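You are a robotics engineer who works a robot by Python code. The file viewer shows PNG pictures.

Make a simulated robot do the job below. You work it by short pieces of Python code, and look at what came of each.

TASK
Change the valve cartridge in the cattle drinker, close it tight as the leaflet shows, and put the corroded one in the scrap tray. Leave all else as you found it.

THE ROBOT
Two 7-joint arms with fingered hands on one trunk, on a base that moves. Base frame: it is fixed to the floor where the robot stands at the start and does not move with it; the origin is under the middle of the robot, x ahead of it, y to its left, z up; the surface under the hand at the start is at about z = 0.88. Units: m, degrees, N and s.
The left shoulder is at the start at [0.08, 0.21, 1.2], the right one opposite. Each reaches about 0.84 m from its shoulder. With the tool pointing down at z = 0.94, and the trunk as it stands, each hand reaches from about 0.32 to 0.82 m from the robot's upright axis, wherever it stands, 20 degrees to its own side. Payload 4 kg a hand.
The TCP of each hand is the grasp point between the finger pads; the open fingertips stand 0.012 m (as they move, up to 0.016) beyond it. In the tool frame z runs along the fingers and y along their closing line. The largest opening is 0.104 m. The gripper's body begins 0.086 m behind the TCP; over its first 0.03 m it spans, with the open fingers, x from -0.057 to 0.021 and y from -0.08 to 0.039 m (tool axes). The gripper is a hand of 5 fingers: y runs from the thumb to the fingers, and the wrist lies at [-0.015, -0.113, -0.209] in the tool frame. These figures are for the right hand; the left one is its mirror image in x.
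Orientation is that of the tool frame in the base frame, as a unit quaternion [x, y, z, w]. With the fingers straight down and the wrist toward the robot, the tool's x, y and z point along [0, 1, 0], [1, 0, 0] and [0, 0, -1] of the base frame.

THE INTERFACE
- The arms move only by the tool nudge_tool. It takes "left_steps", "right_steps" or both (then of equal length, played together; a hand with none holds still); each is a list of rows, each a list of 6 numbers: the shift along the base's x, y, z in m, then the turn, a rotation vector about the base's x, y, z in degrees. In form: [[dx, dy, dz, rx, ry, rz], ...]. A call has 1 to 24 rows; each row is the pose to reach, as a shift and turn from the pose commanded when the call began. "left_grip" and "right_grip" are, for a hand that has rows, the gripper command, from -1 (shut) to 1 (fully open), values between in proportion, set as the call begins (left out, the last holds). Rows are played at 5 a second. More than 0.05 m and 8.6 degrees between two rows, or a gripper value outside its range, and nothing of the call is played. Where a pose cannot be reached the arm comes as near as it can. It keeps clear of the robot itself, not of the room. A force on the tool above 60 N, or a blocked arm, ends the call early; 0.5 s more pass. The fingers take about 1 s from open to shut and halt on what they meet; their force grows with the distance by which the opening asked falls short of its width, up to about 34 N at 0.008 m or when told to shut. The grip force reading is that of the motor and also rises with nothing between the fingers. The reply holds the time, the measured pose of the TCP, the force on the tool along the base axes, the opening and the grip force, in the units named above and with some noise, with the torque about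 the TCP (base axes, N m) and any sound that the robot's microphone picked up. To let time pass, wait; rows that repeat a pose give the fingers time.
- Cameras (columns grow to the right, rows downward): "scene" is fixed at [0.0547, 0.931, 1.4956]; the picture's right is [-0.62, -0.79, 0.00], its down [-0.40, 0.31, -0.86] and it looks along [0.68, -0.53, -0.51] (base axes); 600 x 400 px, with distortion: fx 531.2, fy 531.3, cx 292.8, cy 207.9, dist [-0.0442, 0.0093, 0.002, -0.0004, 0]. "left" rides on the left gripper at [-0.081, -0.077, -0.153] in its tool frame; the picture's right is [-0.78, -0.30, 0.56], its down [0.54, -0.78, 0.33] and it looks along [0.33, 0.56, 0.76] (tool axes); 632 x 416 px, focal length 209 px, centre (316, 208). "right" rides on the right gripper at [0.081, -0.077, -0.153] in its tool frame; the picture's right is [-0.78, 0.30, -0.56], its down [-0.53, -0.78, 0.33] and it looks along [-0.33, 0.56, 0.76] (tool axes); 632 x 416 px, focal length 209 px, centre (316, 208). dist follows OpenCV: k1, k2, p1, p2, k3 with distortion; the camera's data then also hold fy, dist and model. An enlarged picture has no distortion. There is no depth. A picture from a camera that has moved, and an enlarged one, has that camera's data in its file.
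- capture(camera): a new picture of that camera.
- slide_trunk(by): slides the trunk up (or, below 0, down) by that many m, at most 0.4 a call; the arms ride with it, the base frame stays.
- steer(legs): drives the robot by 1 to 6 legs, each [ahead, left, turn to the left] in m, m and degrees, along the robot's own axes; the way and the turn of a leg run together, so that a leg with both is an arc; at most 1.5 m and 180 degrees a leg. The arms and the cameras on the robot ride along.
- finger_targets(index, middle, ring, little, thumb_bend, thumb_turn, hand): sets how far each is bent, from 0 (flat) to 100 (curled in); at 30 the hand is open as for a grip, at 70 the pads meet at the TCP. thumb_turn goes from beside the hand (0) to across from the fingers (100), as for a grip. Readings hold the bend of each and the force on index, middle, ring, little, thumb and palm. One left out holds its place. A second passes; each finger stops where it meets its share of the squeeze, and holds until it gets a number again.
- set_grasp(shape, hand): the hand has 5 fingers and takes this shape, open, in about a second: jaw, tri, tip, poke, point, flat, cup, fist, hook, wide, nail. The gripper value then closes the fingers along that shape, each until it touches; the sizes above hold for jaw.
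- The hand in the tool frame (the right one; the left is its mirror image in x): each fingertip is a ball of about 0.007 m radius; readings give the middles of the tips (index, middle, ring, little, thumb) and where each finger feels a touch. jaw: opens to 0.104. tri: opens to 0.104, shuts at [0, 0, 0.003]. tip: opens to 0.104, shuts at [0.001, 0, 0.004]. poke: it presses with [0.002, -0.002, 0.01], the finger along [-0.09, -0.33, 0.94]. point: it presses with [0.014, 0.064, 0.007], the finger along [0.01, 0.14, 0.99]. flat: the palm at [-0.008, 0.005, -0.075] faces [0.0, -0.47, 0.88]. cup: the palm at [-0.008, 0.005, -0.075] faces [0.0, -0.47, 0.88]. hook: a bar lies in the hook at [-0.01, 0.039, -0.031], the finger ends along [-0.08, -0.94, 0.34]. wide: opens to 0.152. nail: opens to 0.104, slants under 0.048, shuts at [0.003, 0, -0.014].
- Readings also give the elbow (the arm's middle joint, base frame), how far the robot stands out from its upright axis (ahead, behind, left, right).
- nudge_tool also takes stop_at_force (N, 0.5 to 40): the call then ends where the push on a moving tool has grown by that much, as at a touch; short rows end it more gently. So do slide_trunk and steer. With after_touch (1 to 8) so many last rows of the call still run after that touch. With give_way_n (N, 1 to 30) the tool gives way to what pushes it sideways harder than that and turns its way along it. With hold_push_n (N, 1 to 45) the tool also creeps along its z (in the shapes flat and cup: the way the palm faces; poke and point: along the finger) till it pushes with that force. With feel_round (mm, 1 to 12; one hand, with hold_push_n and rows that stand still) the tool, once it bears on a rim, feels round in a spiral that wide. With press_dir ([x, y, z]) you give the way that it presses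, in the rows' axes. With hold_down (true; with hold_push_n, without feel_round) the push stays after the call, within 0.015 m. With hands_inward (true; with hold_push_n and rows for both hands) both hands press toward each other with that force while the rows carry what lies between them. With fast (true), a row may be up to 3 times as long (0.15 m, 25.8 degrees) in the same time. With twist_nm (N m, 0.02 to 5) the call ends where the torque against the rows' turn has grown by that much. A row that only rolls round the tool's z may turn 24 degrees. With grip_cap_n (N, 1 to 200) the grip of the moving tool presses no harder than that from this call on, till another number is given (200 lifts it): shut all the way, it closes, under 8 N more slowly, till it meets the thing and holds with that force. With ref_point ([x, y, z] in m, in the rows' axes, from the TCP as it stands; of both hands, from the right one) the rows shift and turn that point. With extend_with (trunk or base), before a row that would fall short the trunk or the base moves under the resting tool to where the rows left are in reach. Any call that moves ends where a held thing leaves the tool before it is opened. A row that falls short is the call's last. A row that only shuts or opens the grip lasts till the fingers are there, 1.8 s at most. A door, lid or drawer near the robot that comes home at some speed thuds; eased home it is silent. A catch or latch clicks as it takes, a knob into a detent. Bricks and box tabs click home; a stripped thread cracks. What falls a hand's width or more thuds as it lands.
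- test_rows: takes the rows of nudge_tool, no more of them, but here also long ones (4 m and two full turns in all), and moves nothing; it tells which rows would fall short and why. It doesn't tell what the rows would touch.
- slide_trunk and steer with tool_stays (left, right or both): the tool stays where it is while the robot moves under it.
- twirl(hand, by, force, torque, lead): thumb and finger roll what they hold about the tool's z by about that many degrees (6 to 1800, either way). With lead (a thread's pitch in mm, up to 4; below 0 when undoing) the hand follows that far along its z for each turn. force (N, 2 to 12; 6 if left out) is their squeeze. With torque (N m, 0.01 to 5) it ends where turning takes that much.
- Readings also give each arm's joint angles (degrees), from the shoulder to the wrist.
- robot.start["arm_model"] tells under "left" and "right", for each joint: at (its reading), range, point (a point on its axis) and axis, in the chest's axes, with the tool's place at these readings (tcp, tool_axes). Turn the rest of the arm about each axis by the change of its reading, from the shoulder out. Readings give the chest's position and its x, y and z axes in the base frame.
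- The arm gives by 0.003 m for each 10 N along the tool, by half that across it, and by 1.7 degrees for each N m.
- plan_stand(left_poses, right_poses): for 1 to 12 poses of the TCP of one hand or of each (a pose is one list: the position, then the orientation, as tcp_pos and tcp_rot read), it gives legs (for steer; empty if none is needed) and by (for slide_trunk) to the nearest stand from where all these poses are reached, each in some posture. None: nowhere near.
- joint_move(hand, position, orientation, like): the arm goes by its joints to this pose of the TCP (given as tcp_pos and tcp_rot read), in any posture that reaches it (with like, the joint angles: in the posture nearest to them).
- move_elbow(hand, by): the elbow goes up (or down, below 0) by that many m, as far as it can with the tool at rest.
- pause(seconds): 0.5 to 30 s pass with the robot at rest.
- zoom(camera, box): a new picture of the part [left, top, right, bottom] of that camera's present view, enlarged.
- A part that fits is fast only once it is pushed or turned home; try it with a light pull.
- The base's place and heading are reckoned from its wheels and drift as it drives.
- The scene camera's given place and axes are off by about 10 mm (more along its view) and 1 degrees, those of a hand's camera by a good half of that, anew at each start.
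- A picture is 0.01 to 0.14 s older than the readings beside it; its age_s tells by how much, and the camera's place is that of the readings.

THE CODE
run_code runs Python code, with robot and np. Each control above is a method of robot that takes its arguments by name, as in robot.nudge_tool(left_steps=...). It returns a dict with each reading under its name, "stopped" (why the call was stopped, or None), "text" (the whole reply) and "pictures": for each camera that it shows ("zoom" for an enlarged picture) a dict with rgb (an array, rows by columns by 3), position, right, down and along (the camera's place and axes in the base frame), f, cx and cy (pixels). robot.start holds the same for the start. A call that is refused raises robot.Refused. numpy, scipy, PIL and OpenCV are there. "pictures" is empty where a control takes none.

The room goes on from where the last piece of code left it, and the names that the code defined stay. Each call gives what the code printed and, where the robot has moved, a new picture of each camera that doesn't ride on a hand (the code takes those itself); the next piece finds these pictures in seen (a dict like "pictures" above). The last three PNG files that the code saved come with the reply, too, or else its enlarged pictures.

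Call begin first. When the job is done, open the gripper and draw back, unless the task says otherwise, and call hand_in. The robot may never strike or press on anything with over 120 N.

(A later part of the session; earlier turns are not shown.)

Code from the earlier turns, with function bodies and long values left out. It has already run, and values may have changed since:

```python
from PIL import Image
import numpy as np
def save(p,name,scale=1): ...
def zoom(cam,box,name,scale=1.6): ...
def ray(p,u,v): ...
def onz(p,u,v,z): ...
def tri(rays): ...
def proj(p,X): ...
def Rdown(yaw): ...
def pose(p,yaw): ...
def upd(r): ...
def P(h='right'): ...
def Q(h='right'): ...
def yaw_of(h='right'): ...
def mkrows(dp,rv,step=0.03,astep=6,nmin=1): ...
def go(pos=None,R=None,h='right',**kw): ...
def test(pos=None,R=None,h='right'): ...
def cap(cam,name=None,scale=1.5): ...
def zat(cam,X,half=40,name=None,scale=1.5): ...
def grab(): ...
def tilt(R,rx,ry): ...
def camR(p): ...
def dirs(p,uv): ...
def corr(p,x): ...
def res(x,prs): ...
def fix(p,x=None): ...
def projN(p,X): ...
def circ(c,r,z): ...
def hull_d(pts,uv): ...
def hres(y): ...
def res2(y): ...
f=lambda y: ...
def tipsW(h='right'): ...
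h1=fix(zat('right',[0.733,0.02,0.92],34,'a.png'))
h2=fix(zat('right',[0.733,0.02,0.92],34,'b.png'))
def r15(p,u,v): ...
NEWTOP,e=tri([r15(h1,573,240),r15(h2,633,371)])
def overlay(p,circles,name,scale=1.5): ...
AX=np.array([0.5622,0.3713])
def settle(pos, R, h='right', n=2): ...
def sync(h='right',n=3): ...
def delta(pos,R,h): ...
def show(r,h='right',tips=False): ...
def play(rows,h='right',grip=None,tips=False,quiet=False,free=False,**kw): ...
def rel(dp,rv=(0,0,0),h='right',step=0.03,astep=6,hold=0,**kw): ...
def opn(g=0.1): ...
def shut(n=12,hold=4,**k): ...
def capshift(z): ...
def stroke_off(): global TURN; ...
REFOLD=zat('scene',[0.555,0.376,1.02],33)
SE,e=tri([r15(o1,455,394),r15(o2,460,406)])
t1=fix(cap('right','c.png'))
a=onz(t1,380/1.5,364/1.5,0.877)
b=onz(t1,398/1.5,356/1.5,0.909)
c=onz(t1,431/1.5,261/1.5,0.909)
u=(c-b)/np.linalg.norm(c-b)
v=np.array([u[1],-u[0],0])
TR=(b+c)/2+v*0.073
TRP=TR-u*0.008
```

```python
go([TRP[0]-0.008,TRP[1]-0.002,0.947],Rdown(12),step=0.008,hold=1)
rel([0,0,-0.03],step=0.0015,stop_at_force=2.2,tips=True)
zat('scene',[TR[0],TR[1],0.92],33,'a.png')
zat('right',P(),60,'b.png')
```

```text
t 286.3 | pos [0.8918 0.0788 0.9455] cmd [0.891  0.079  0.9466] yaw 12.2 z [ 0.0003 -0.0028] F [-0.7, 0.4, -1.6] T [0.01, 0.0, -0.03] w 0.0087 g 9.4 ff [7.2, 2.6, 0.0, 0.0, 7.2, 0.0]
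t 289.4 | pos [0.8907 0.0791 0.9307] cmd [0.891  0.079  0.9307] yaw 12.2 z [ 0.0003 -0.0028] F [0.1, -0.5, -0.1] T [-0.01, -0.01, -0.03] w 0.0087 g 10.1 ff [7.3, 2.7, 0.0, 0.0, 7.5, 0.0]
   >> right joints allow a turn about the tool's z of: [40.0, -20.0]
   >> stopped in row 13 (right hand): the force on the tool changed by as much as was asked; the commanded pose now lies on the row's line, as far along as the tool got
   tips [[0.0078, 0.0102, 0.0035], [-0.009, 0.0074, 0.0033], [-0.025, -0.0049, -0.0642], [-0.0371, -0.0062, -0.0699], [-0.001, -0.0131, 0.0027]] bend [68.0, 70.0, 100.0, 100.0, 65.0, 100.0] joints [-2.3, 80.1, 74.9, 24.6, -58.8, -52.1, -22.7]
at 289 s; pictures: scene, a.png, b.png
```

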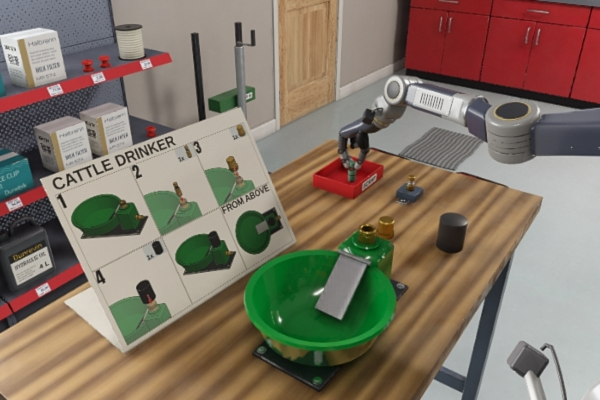

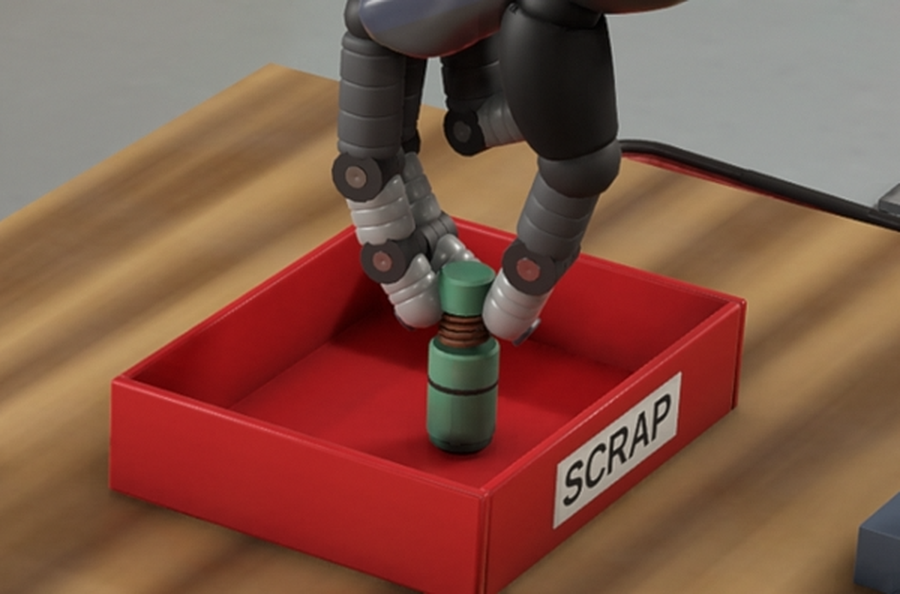

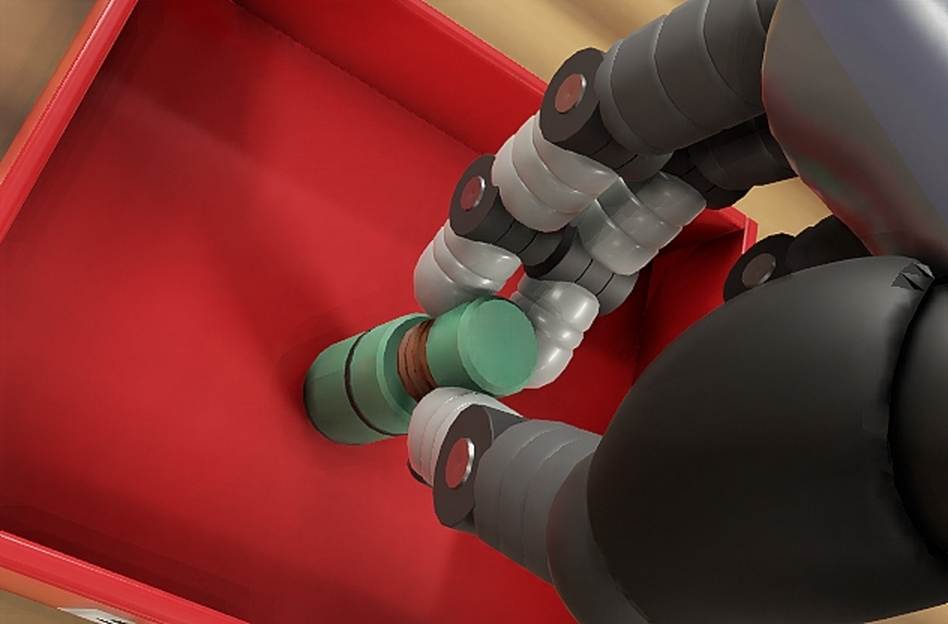

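```python
rel([0,0,0],grip=-0.15,hold=3)
rel([0,0,0.06],step=0.012)
zat('scene',[TR[0],TR[1],0.92],33,'a.png')
go([NEWTOP[0],NEWTOP[1],0.975],Rdown(16),hold=2)
n1=fix(zat('right',NEWTOP,34,'b.png'))
```

```text
t 291.4 | pos [0.8912 0.078  0.9305] cmd [0.891  0.079  0.9307] yaw 12.2 z [ 0.0031 -0.0025] F [0.4, -0.1, -0.8] T [0.01, 0.02, -0.02] w 0.0457 g 0.0 ff [0.0, 0.0, 0.0, 0.0, 0.0, 0.0]
t 292.8 | pos [0.8909 0.0793 0.9901] cmd [0.891  0.079  0.9905] yaw 12.2 z [ 0.0031 -0.0025] F [0.2, 0.2, 0.2] T [-0.02, 0.0, 0.01] w 0.0457 g 0.1 ff [0.1, 0.0, 0.1, 0.1, 0.0, 0.0]
t 294.5 | pos [0.751  0.0193 0.9753] cmd [0.7515 0.0188 0.9751] yaw 16.2 z [-0.0048  0.0036] F [-0.2, -0.7, 0.4] T [0.03, -0.03, -0.03] w 0.0457 g 0.0 ff [0.1, 0.1, 0.0, 0.0, 0.0, 0.0]
at 295 s; pictures: scene, a.png, b.png
```

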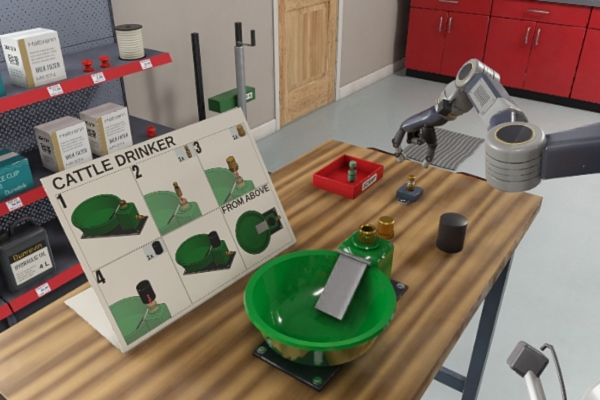

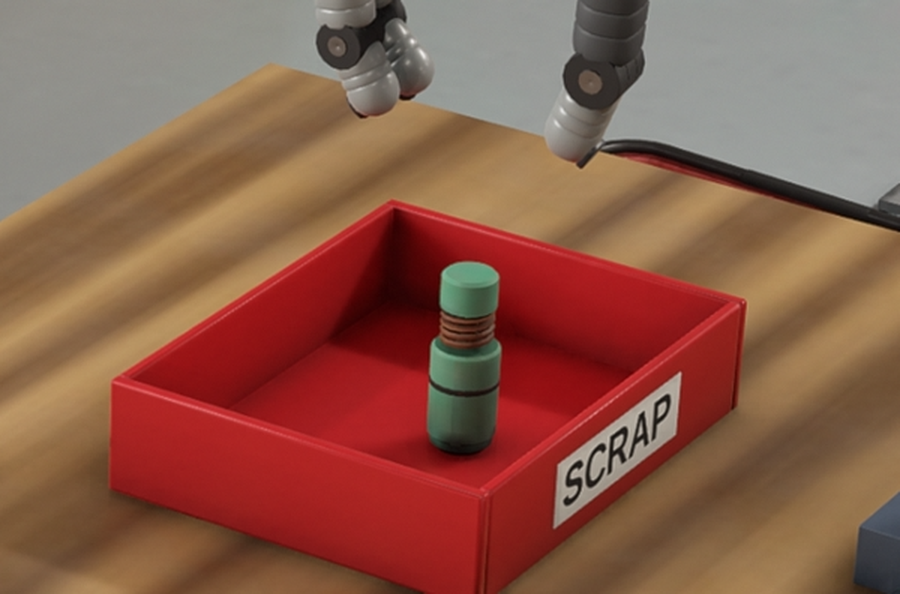

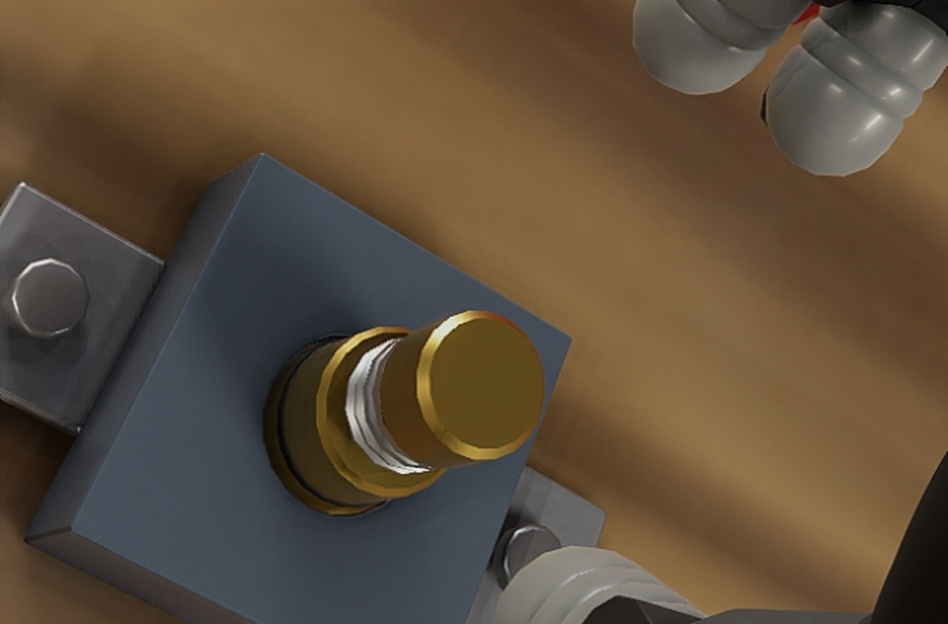

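```python
NT,e=tri([r15(h1,573,240),r15(h2,633,371),r15(n1,483,385)]); print(NT,e, onz(n1,483/1.5,385/1.5,0.933))
go([0.7505,0.0188,0.931],Rdown(16),step=0.008,hold=2,tips=True)
n2=fix(zat('right',NT,34,'a.png'))
zat('scene',NT,33,'b.png')
```

```text
[0.7516 0.0186 0.9301] [0.0007, 0.0007, 0.0001] [0.7501 0.0195 0.933 ]
t 296.5 | pos [0.7488 0.0186 0.9317] cmd [0.7501 0.0187 0.9312] yaw 16.2 z [ 0.0004 -0.0028] F [0.8, -0.1, 0.6] T [0.0, 0.02, -0.01] w 0.0457 g 0.1 ff [0.1, 0.0, 0.0, 0.0, 0.0, 0.0]
   >> right joints allow a turn about the tool's z of: [130.0, -90.0]
   tips [[0.0077, 0.0296, 0.0036], [-0.0093, 0.0294, 0.003], [-0.0248, -0.0069, -0.0561], [-0.0358, -0.0082, -0.0624], [-0.0007, -0.0315, 0.003]] bend [53.0, 53.0, 95.0, 96.0, 52.0, 100.0] joints [-23.0, 74.5, 84.3, 78.8, -42.4, -71.7, -59.5]
at 297 s; pictures: scene, a.png, b.png
```

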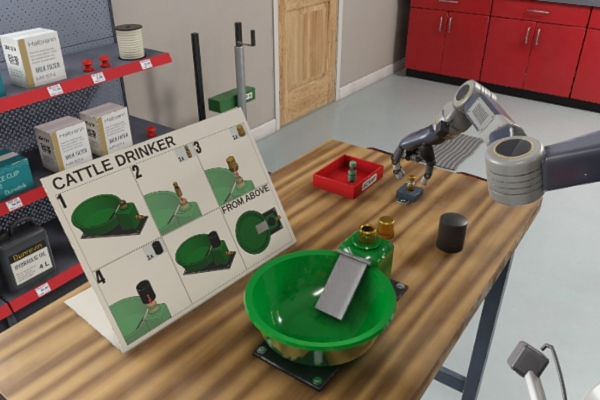

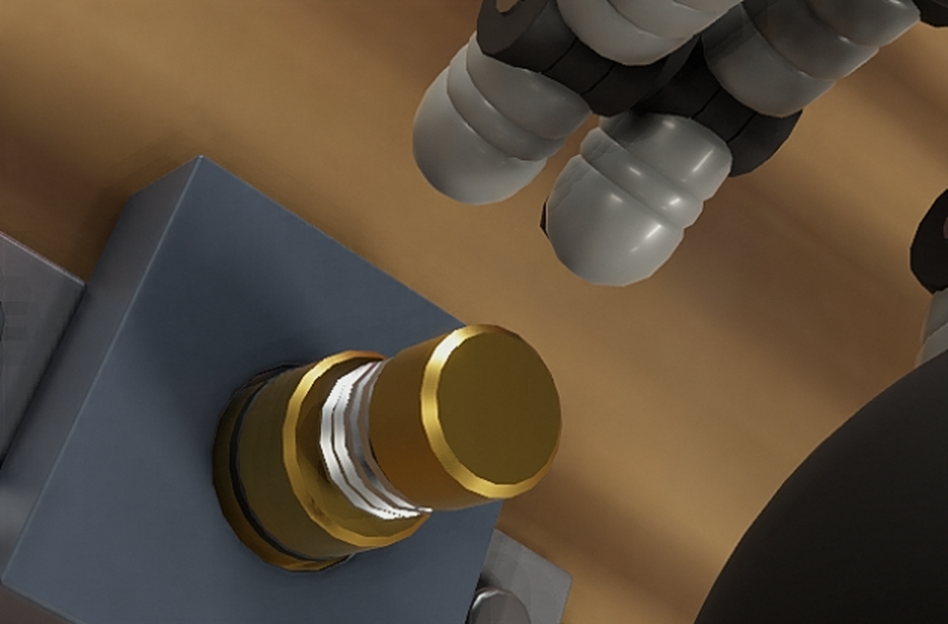

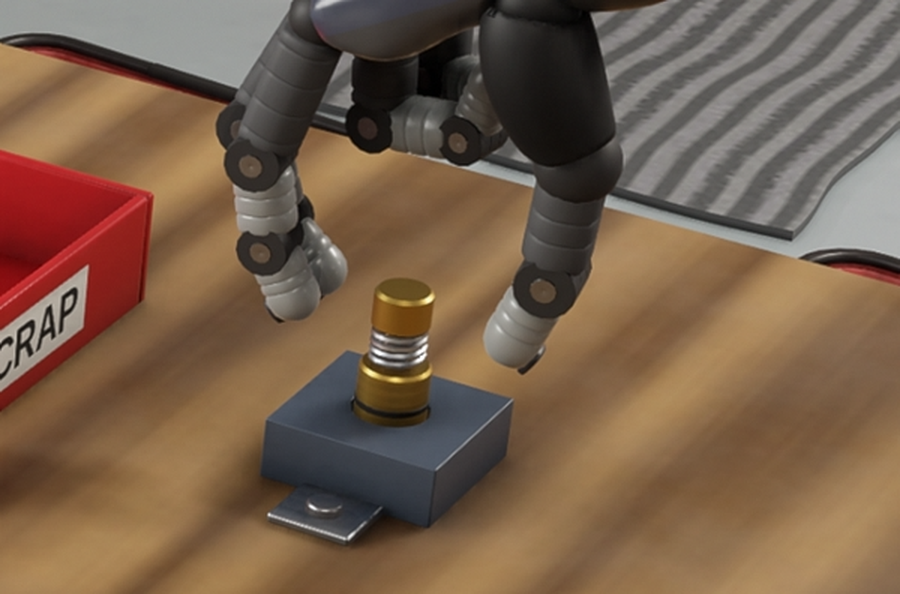

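```python
def totool(X,h='right'): return Q(h).inv().apply(np.array(X)-P(h))
for zz in (0.931,0.933,0.934):
    X=onz(n2,496/1.5,409/1.5,zz); print(zz,X,totool(X))
X=onz(n2,496/1.5,409/1.5,0.933); q=totool(X)
d=Q().apply([q[0]-0.0,q[1]+0.001,0]); print(d)
rel([d[0],d[1],-0.001],hold=2)
shut(10,hold=6,tips=True)
zat('right',P(),34,'a.png')
rel([0,0,0.01],step=0.002,stop_at_force=8,tips=True)
zat('scene',NT,33,'b.png')
```

```text
0.931 [0.7503 0.0179 0.931 ] [-0.001   0.0012  0.0007]
0.933 [0.749  0.0188 0.933 ] [ 0.0001  0.0002 -0.0013]
0.934 [0.7484 0.0192 0.934 ] [ 0.0007 -0.0002 -0.0023]
[ 0.0012  0.0004 -0.    ]
t 297.2 | pos [0.7516 0.0196 0.9303] cmd [0.7512 0.0192 0.9302] yaw 16.2 z [ 0.0016 -0.0012] F [-0.7, -0.3, -0.6] T [0.01, -0.03, 0.03] w 0.0457 g 0.0 ff [0.1, 0.0, 0.0, 0.0, 0.0, 0.1]
t 300.5 | pos [0.7515 0.0197 0.9303] cmd [0.7512 0.0192 0.9302] yaw 16.2 z [ 0.0016 -0.0012] F [-0.1, 0.2, -0.2] T [0.02, -0.04, 0.0] w 0.0088 g 9.6 ff [4.6, 5.4, 0.0, 0.1, 7.7, 0.0]
   >> right joints allow a turn about the tool's z of: [130.0, -90.0]
   tips [[0.0093, 0.0097, 0.0036], [-0.0086, 0.0097, 0.0035], [-0.0246, -0.0044, -0.0658], [-0.0371, -0.0048, -0.0698], [-0.0009, -0.0118, 0.0028]] bend [67.0, 68.0, 100.0, 100.0, 66.0, 100.0] joints [-22.9, 74.4, 84.3, 78.4, -42.3, -71.5, -59.3]
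t 301.9 | pos [0.7509 0.0182 0.9409] cmd [0.7512 0.0189 0.9404] yaw 16.2 z [ 0.0016 -0.0012] F [0.0, -0.7, -1.1] T [-0.01, -0.03, 0.01] w 0.0087 g 10.0 ff [4.4, 5.5, 0.0, 0.0, 8.6, 0.0]
   >> right joints allow a turn about the tool's z of: [130.0, -90.0]
   tips [[0.0087, 0.009, 0.0046], [-0.0097, 0.0114, 0.0031], [-0.0246, -0.0044, -0.0658], [-0.0371, -0.0048, -0.0698], [-0.0009, -0.0118, 0.0028]] bend [69.0, 68.0, 100.0, 100.0, 66.0, 100.0] joints [-22.9, 75.8, 84.1, 78.8, -43.6, -72.2, -59.3]
at 302 s; pictures: scene, a.png, b.png
```

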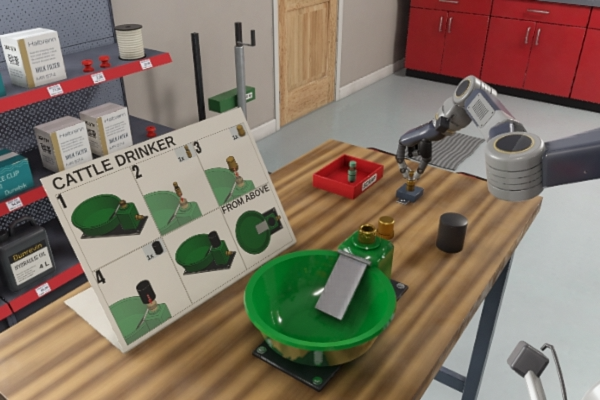

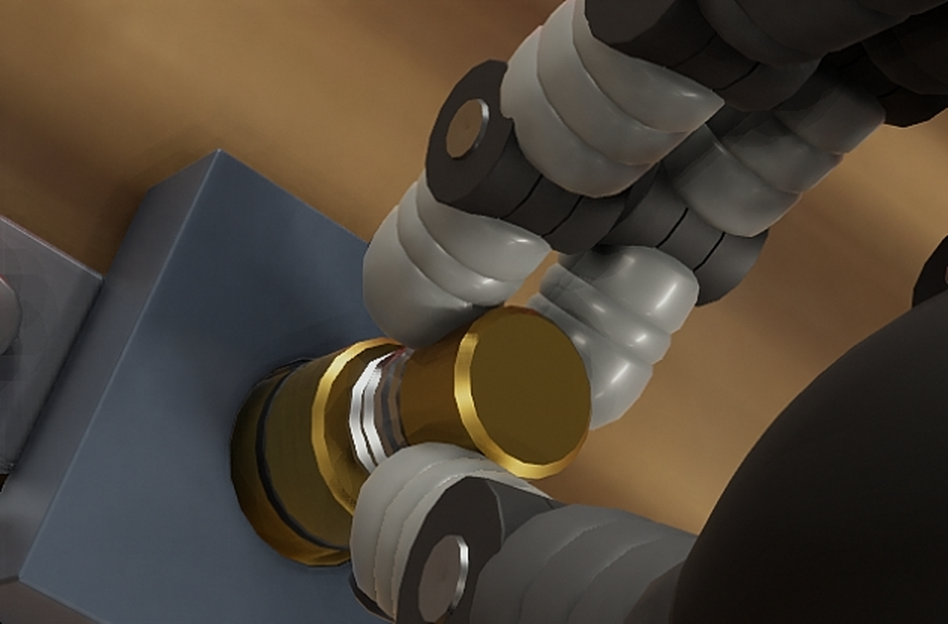

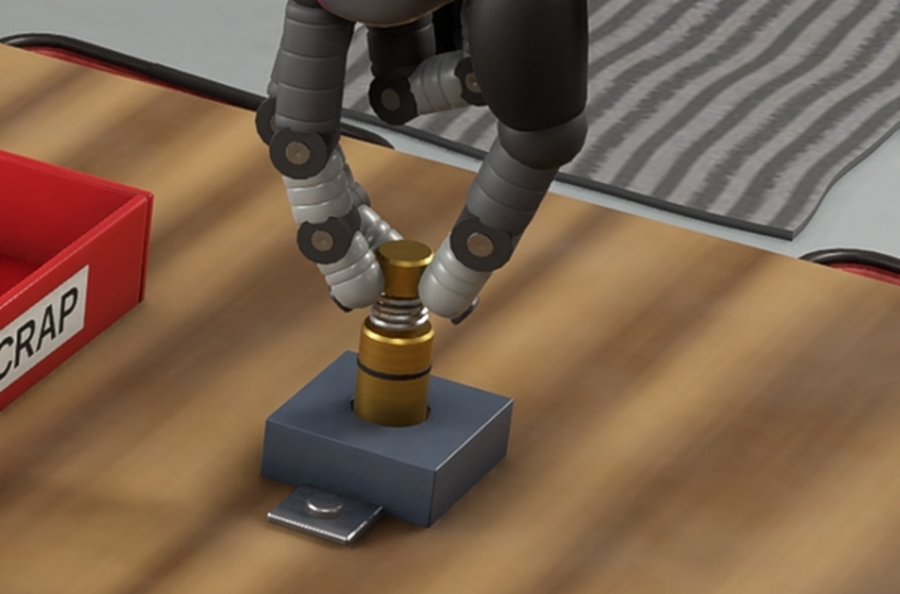

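```python
rel([0,0,0.03],step=0.004,stop_at_force=5)
go([0.73,0.06,1.10],Rdown(20),step=0.025)
go([0.5628,0.3710,1.10],Rdown(40),step=0.025)
go([0.5628,0.3710,1.074],Rdown(40),step=0.007,hold=2,tips=True)
s1=zat('scene',[0.555,0.376,1.035],33,'a.png')
n3=fix(zat('right',[SE[0],SE[1],1.04],40,'b.png'))
```

```text
t 303.9 | pos [0.7508 0.0176 0.9705] cmd [0.7512 0.0189 0.9704] yaw 16.2 z [ 0.0016 -0.0012] F [0.4, 0.9, -1.9] T [0.0, 0.0, 0.0] w 0.0087 g 10.3 ff [4.4, 5.5, 0.0, 0.0, 8.7, 0.1]
t 305.7 | pos [0.7309 0.0612 1.1008] cmd [0.7302 0.0603 1.1002] yaw 20.0 z [0.0028 0.0005] F [-0.5, 0.5, -1.1] T [0.01, -0.01, 0.01] w 0.0087 g 9.9 ff [4.5, 5.5, 0.0, 0.0, 8.6, 0.0]
t 309.2 | pos [0.5609 0.3714 1.1   ] cmd [0.5623 0.3711 1.1   ] yaw 40.0 z [-0.0028  0.0035] F [1.0, 0.0, -0.2] T [-0.03, 0.0, 0.01] w 0.0089 g 9.2 ff [5.6, 7.0, 0.0, 0.0, 8.6, 0.0]
t 310.5 | pos [0.5631 0.3717 1.0742] cmd [0.5629 0.3712 1.0741] yaw 40.0 z [-0.0046  0.0043] F [0.4, -0.5, -1.4] T [-0.01, 0.04, 0.01] w 0.0089 g 10.1 ff [5.5, 6.9, 0.1, 0.0, 8.5, 0.1]
   >> right joints allow a turn about the tool's z of: [110.0, -120.0]
   tips [[0.0095, 0.01, 0.0036], [-0.0089, 0.0114, 0.0027], [-0.0246, -0.0044, -0.0658], [-0.0371, -0.0048, -0.0698], [-0.0009, -0.0118, 0.0028]] bend [68.0, 68.0, 100.0, 100.0, 66.0, 100.0] joints [-70.5, 83.2, 65.8, 84.1, -59.7, -81.8, -31.3]
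at 311 s; pictures: scene, a.png, b.png
```

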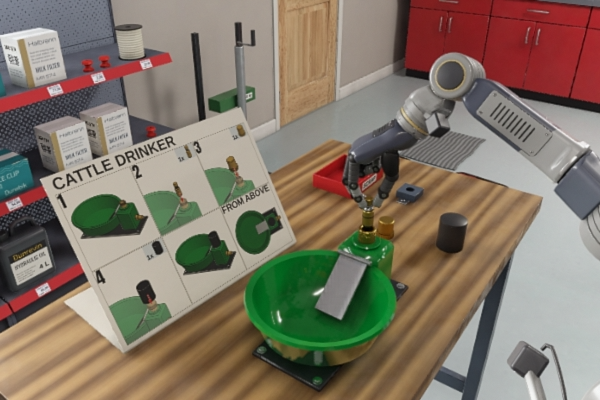

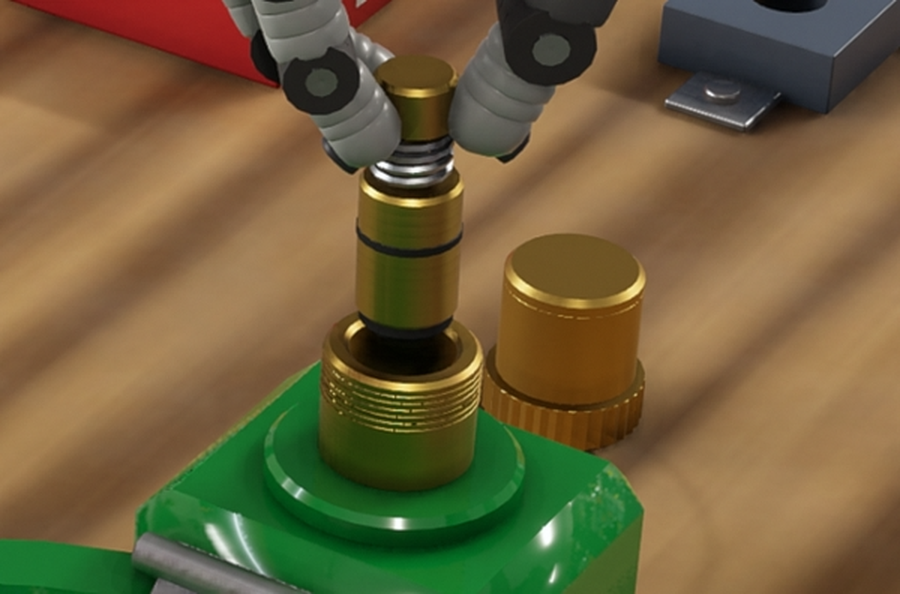

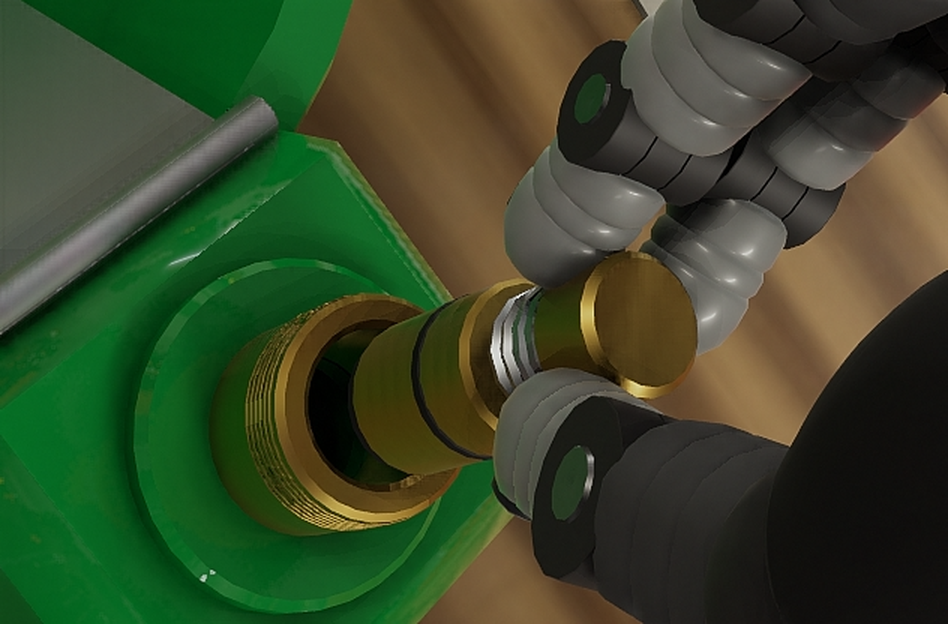

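```python
S2=onz(n3,373/1.5,405/1.5,1.015); print(S2)
cs=[(S2,0.011,1.015),(S2,0.0155,1.014),(S2,0.010,1.026),(S2,0.0103,1.042),(S2,0.008,1.0765)]
overlay(n3,cs,'a.png')
```

```text
[0.5604 0.3712 1.015 ]
at 311 s; pictures: a.png
```

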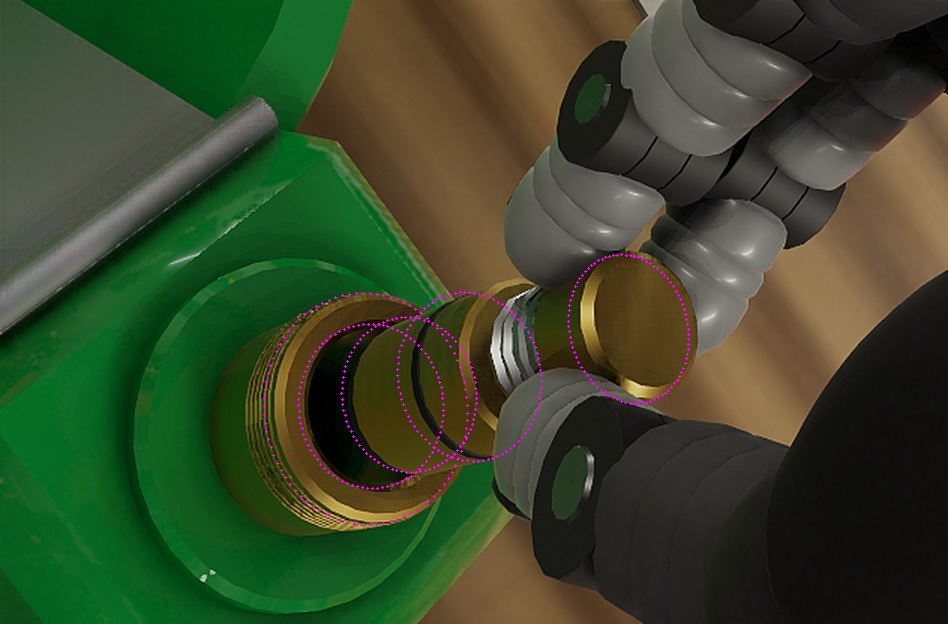

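```python
rel([0.0002,0.0002,-0.042],step=0.002,stop_at_force=4,tips=True)
s1=zat('scene',[0.555,0.376,1.02],33,'a.png')
n4=fix(zat('right',P(),34,'b.png'))
```

```text
t 314.8 | pos [0.5638 0.3728 1.0415] cmd [0.563  0.3713 1.0415] yaw 39.9 z [ 0.0001 -0.0045] F [-1.5, -0.2, -2.4] T [-0.01, 0.03, -0.03] w 0.0086 g 10.5 ff [4.1, 4.9, 0.0, 0.0, 8.9, 0.0]
   >> right joints allow a turn about the tool's z of: [110.0, -120.0]
   >> stopped in row 19 (right hand): the force on the tool changed by as much as was asked; the commanded pose now lies on the row's line, as far along as the tool got
   tips [[0.0091, 0.0098, 0.0046], [-0.0098, 0.0095, 0.0028], [-0.0246, -0.0044, -0.0658], [-0.0371, -0.0048, -0.0698], [0.0001, -0.0129, 0.0028]] bend [69.0, 69.0, 100.0, 100.0, 66.0, 100.0] joints [-71.3, 78.8, 67.8, 85.0, -56.5, -79.0, -31.5]
at 315 s; pictures: scene, a.png, b.png
```

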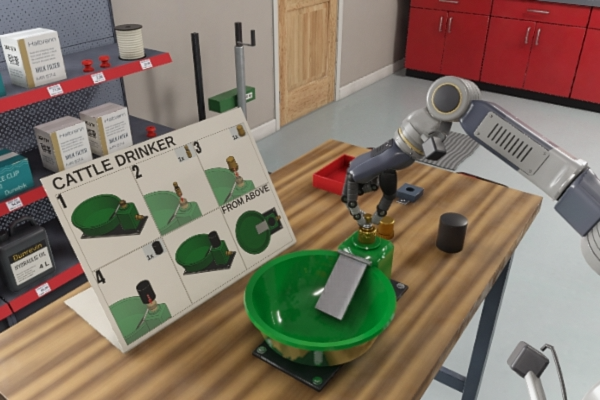

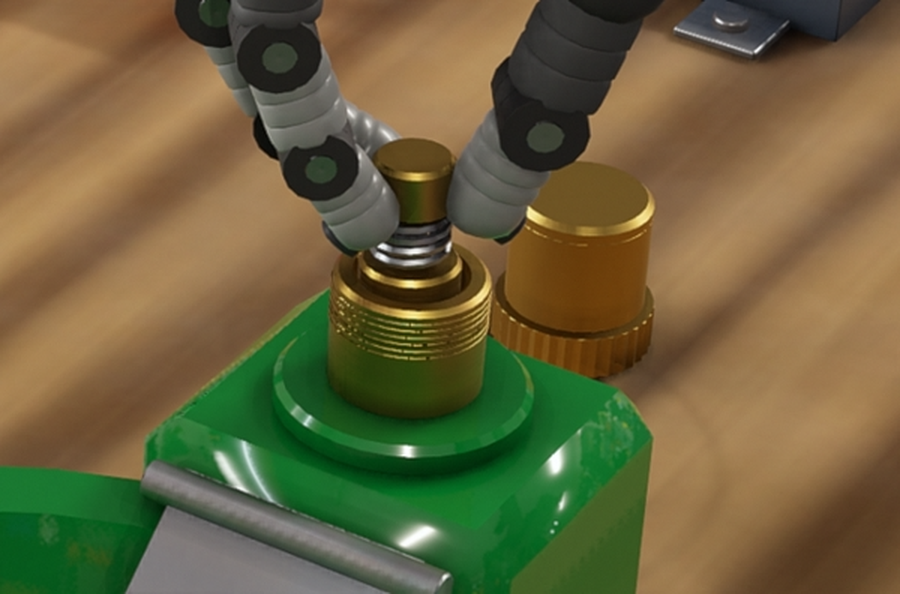

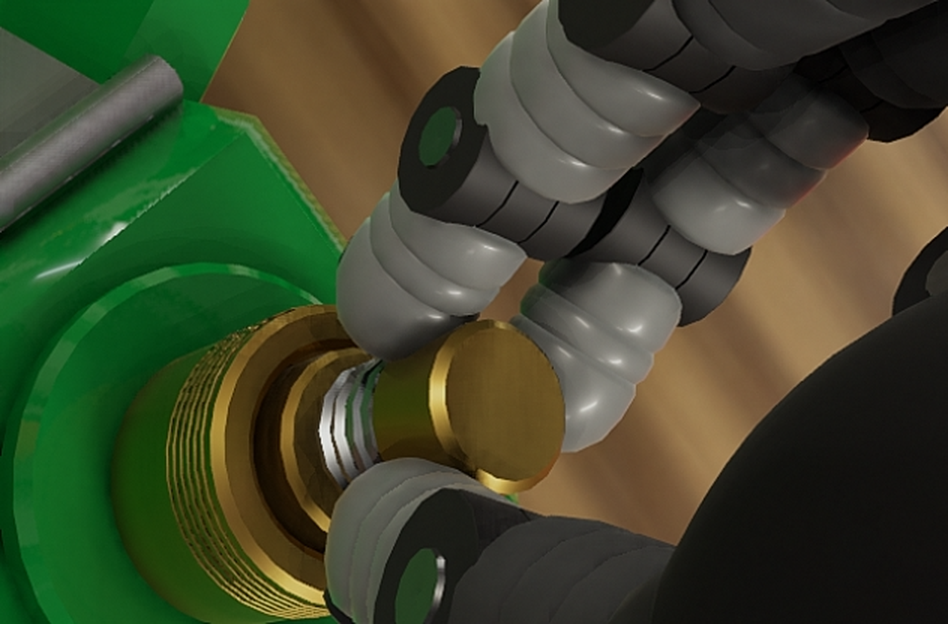

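```python
rel([0,0,-0.006],step=0.0006,stop_at_force=7,tips=True)
zat('scene',[0.555,0.376,1.02],33,'a.png')
rel([0,0,0],grip=-0.1,hold=3)
rel([0,0,0.03],step=0.01)
s2=zat('scene',[0.555,0.376,1.02],33)
Image.fromarray(np.hstack([REFOLD['rgb'][60:300,170:380],s2['rgb'][60:300,170:380]])).resize((1260,720),Image.LANCZOS).save('b.png')
```

```text
t 317.8 | pos [0.5628 0.3715 1.0392] cmd [0.563  0.3713 1.0392] yaw 39.9 z [ 0.0019 -0.0053] F [-2.8, 0.6, 1.2] T [0.03, 0.0, 0.02] w 0.0091 g 9.6 ff [5.3, 5.5, 0.0, 0.1, 9.5, 0.0]
   >> right joints allow a turn about the tool's z of: [110.0, -120.0]
   >> stopped in row 11 (right hand): the force on the tool changed by as much as was asked; the commanded pose now lies on the row's line, as far along as the tool got
   tips [[0.0091, 0.0098, 0.0046], [-0.0086, 0.0101, 0.0029], [-0.0246, -0.0044, -0.0658], [-0.0371, -0.0048, -0.0698], [0.0001, -0.0129, 0.0028]] bend [69.0, 69.0, 100.0, 100.0, 66.0, 100.0] joints [-71.2, 78.5, 67.8, 85.1, -56.2, -78.9, -31.4]
t 319.7 | pos [0.5635 0.3704 1.0383] cmd [0.563  0.3713 1.0392] yaw 39.9 z [ 0.0019 -0.0053] F [0.7, 0.1, -0.1] T [0.02, -0.01, 0.0] w 0.0474 g 0.1 ff [0.0, 0.1, 0.0, 0.0, 0.1, 0.0]
t 320.7 | pos [0.5642 0.3703 1.0685] cmd [0.5633 0.3711 1.069 ] yaw 40.1 z [ 0.0018 -0.0008] F [-0.3, -0.1, 0.2] T [0.01, 0.02, -0.03] w 0.0474 g 0.0 ff [0.0, 0.2, 0.0, 0.0, 0.0, 0.0]
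at 321 s; pictures: scene, a.png, b.png
```

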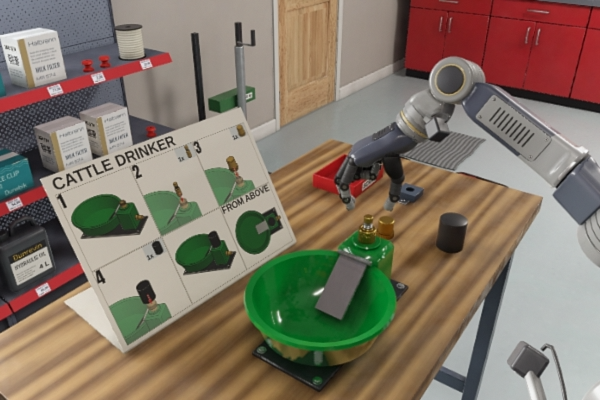

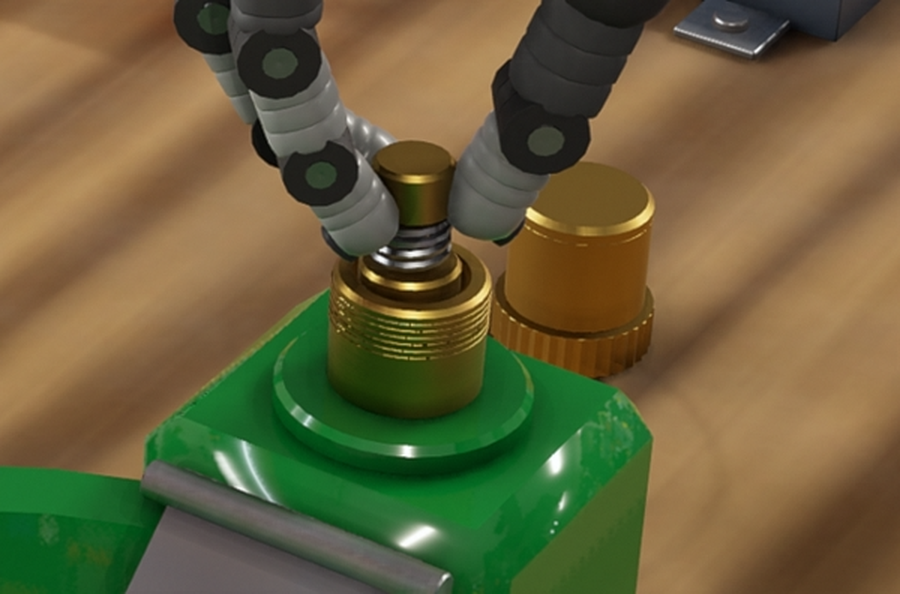

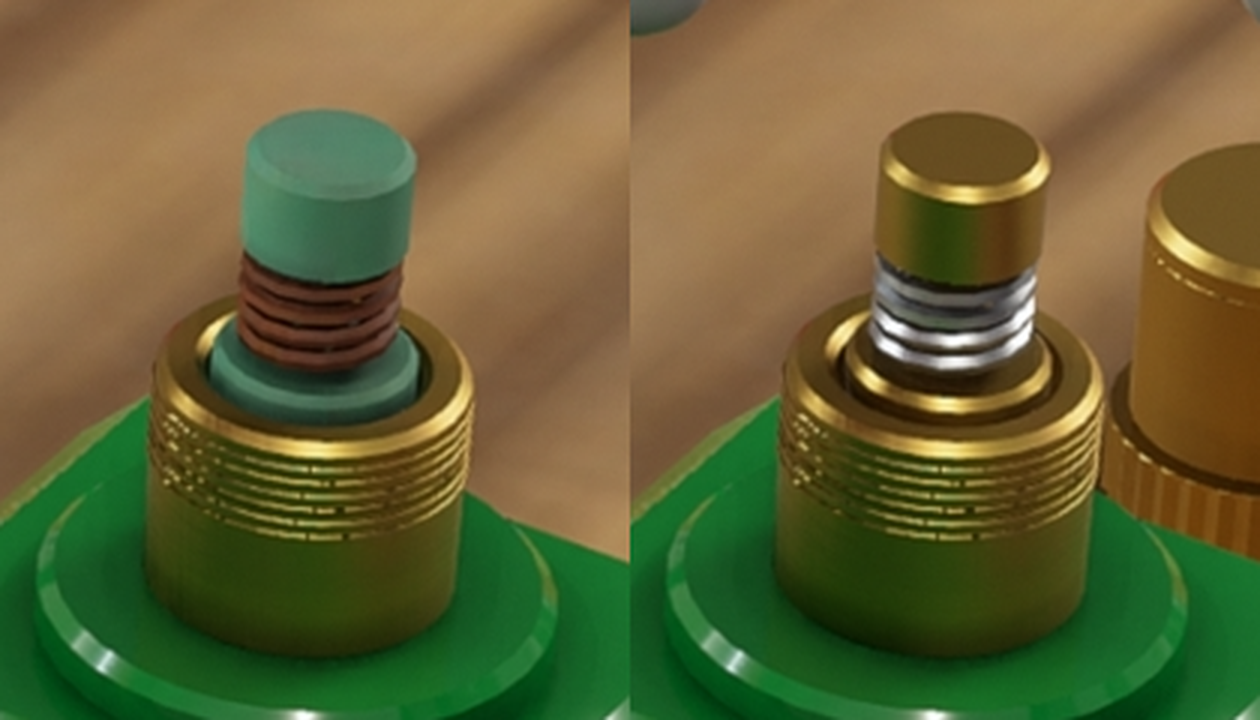

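```python
rel([0,0,0.03],grip=0.25)
go([0.668,0.196,1.08],Rdown(16),step=0.025)
go([0.668,0.196,0.945],Rdown(16),step=0.02,hold=2)
k1=fix(zat('right',[0.668,0.196,0.905],40,'a.png'))
```

```text
t 321.4 | pos [0.5641 0.3698 1.0984] cmd [0.5635 0.3708 1.0989] yaw 40.1 z [0. 0.] F [-0.1, 0.3, 0.3] T [-0.02, -0.04, -0.02] w 0.0626 g 0.0 ff [0.0, 0.1, 0.0, 0.1, 0.0, 0.1]
t 323.7 | pos [0.6671 0.1957 1.0787] cmd [0.6678 0.1959 1.0797] yaw 15.8 z [-0.0012 -0.0016] F [0.2, 0.4, -0.1] T [-0.02, 0.02, 0.04] w 0.0638 g 0.0 ff [0.0, 0.0, 0.1, 0.0, 0.0, 0.1]
t 325.5 | pos [0.6673 0.1974 0.9451] cmd [0.6678 0.1963 0.945 ] yaw 16.0 z [-0.0012 -0.0016] F [0.9, 0.7, 0.0] T [-0.02, 0.0, 0.05] w 0.0638 g 0.1 ff [0.1, 0.0, 0.1, 0.0, 0.1, 0.0]
at 326 s; pictures: scene, a.png
```

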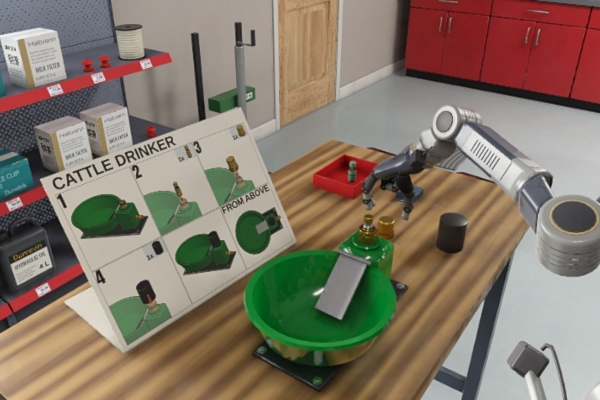

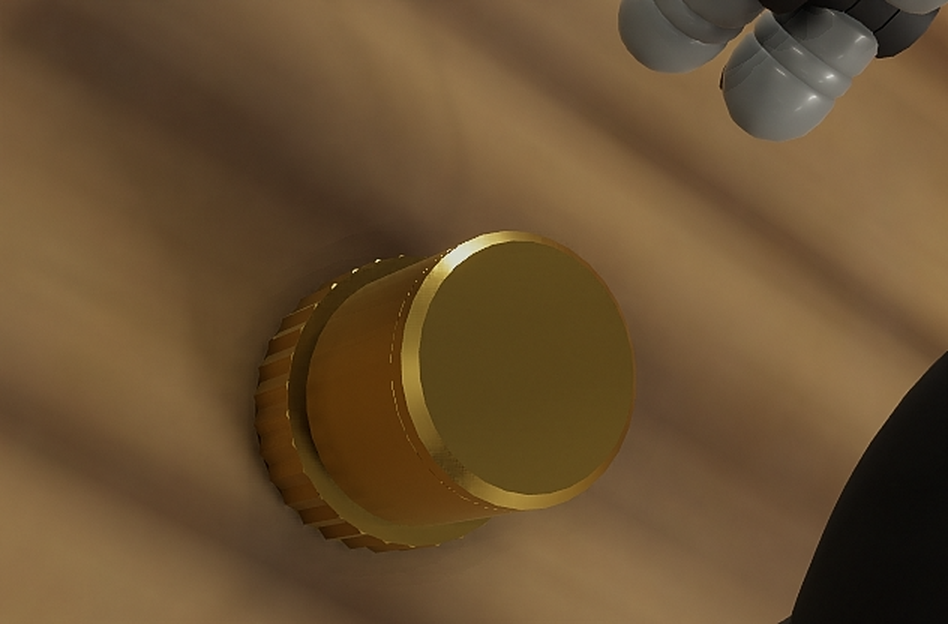

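```python
X=onz(k1,526/1.5,367/1.5,0.9185); print(X)
go([0.6682,0.1958,0.9025],Rdown(16),step=0.008,hold=2)
shut(12,hold=6,tips=True)
k2=fix(zat('right',P(),40,'a.png'))
rel([0,0,0.03],step=0.005,tips=True)
k3=fix(zat('right',P(),40,'b.png'))
```

```text
[0.6668 0.1965 0.9185]
t 327.2 | pos [0.6689 0.197  0.9019] cmd [0.6684 0.1961 0.9023] yaw 15.8 z [ 0.0016 -0.0012] F [-0.1, -0.9, 0.8] T [-0.02, 0.03, -0.01] w 0.0638 g 0.1 ff [0.1, 0.1, 0.0, 0.0, 0.0, 0.0]
t 330.4 | pos [0.6689 0.1973 0.9024] cmd [0.6684 0.1961 0.9023] yaw 16.0 z [ 0.0016 -0.0012] F [1.0, -0.5, -0.3] T [0.02, -0.06, 0.05] w 0.0248 g 12.2 ff [5.7, 5.8, 0.1, 0.0, 11.2, 0.0]
   >> right joints allow a turn about the tool's z of: [130.0, -130.0]
   tips [[0.0085, 0.0188, 0.0038], [-0.0093, 0.0178, 0.0039], [-0.0254, -0.005, -0.0653], [-0.0376, -0.0061, -0.0705], [0.001, -0.022, 0.0032]] bend [61.0, 61.0, 100.0, 100.0, 59.0, 100.0] joints [-55.2, 63.7, 82.2, 88.3, -43.9, -64.2, -33.2]
t 331.9 | pos [0.6688 0.1949 0.933 ] cmd [0.6685 0.1958 0.9325] yaw 15.9 z [-0.0012 -0.0016] F [0.4, 0.1, -1.7] T [-0.04, 0.02, -0.01] w 0.0246 g 11.6 ff [5.8, 5.4, 0.0, 0.0, 10.8, 0.1]
   >> right joints allow a turn about the tool's z of: [130.0, -140.0]
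   tips [[0.0085, 0.0188, 0.0038], [-0.0091, 0.017, 0.0041], [-0.0254, -0.005, -0.0653], [-0.0374, -0.0063, -0.0709], [0.0003, -0.0222, 0.0026]] bend [61.0, 62.0, 100.0, 100.0, 59.0, 100.0] joints [-54.6, 67.4, 79.9, 89.6, -47.4, -67.5, -33.5]
at 332 s; pictures: scene, a.png, b.png
```

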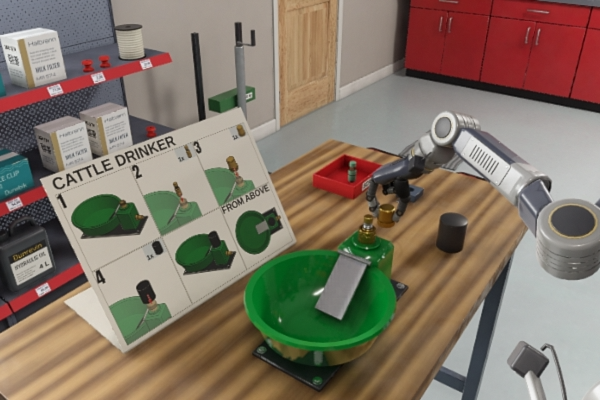

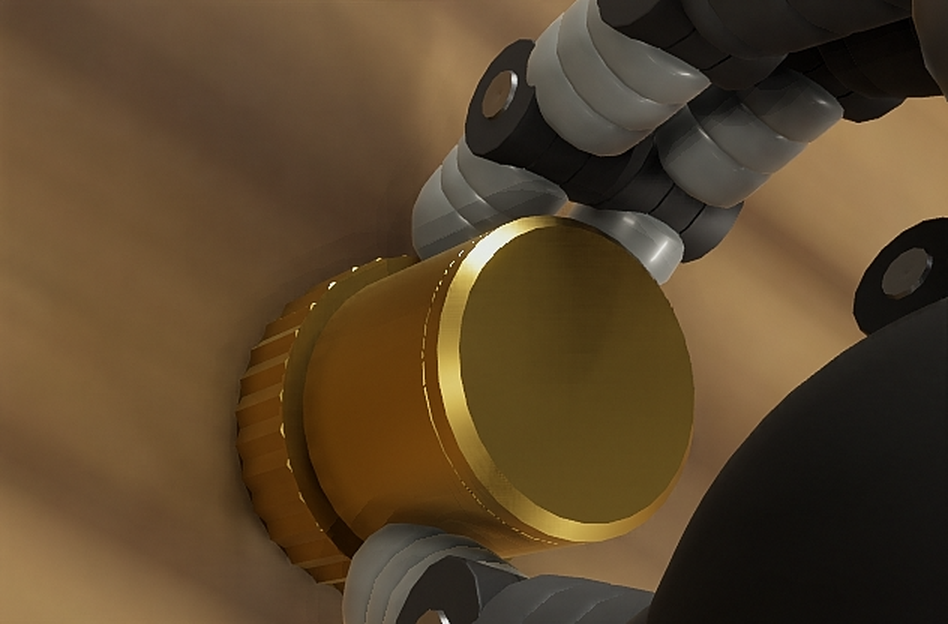

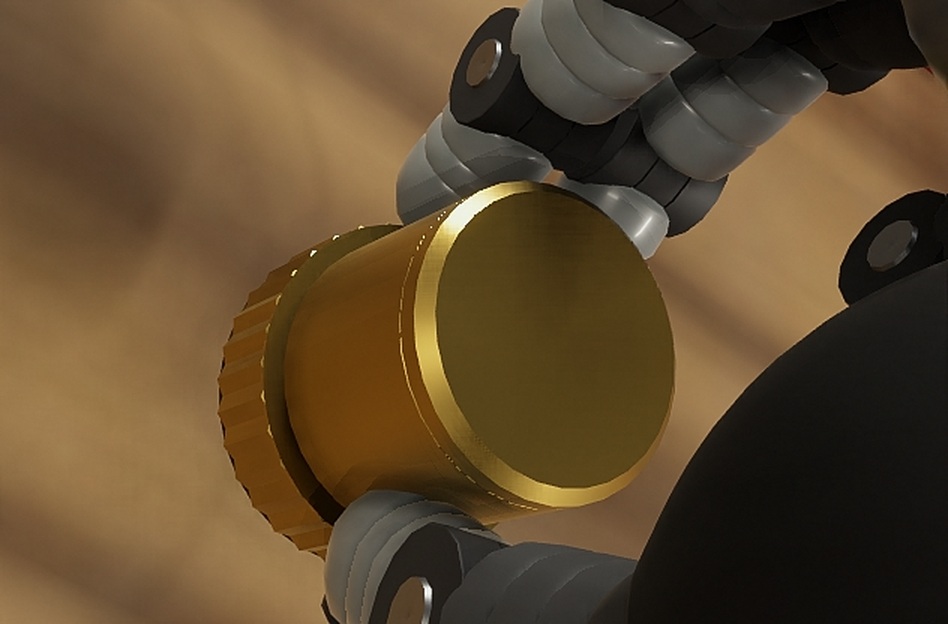

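```python
go([0.668,0.196,1.10],Rdown(16),step=0.025)
go([0.5628,0.3712,1.10],Rdown(45),step=0.025)
go([0.5628,0.3712,1.075],Rdown(45),step=0.007,hold=2)
zat('scene',[0.555,0.376,1.04],36,'a.png')
rel([0,0,-0.028],step=0.003,stop_at_force=3,tips=True)
zat('scene',[0.555,0.376,1.02],33,'b.png')
k4=fix(zat('right',[AX[0],AX[1],1.03],40,'c.png'))
```

```text
t 333.8 | pos [0.6682 0.196  1.1006] cmd [0.6681 0.196  1.1002] yaw 15.9 z [-0.0012 -0.0016] F [-0.1, -0.1, -1.9] T [-0.01, -0.05, 0.01] w 0.024 g 12.0 ff [5.3, 5.9, 0.0, 0.0, 10.6, 0.0]
t 336.0 | pos [0.5632 0.3718 1.1004] cmd [0.5628 0.3712 1.1   ] yaw 45.0 z [0.0008 0.0018] F [-0.4, -1.2, -2.7] T [0.01, 0.0, -0.03] w 0.0247 g 12.0 ff [6.5, 5.5, 0.0, 0.0, 11.1, 0.1]
t 337.2 | pos [0.5631 0.3725 1.0759] cmd [0.5629 0.3715 1.0752] yaw 45.1 z [0.0008 0.0018] F [-0.4, 0.8, -1.7] T [-0.02, 0.0, -0.03] w 0.0247 g 11.9 ff [6.5, 5.5, 0.0, 0.0, 11.1, 0.1]
t 339.6 | pos [0.5632 0.3716 1.0455] cmd [0.5629 0.3715 1.0472] yaw 45.0 z [-0.0018  0.0008] F [-0.8, 0.0, -2.4] T [0.01, 0.01, 0.02] w 0.0242 g 11.9 ff [6.0, 5.7, 0.0, 0.0, 10.7, 0.0]
   >> right joints allow a turn about the tool's z of: [120.0, -110.0]
   tips [[0.0087, 0.0187, 0.0046], [-0.0091, 0.017, 0.0041], [-0.0254, -0.005, -0.0653], [-0.0374, -0.0063, -0.0709], [0.0003, -0.0226, 0.0037]] bend [61.0, 62.0, 100.0, 100.0, 59.0, 100.0] joints [-69.7, 80.2, 67.5, 84.9, -54.3, -81.8, -37.2]
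at 340 s; pictures: scene, a.png, b.png, c.png
```

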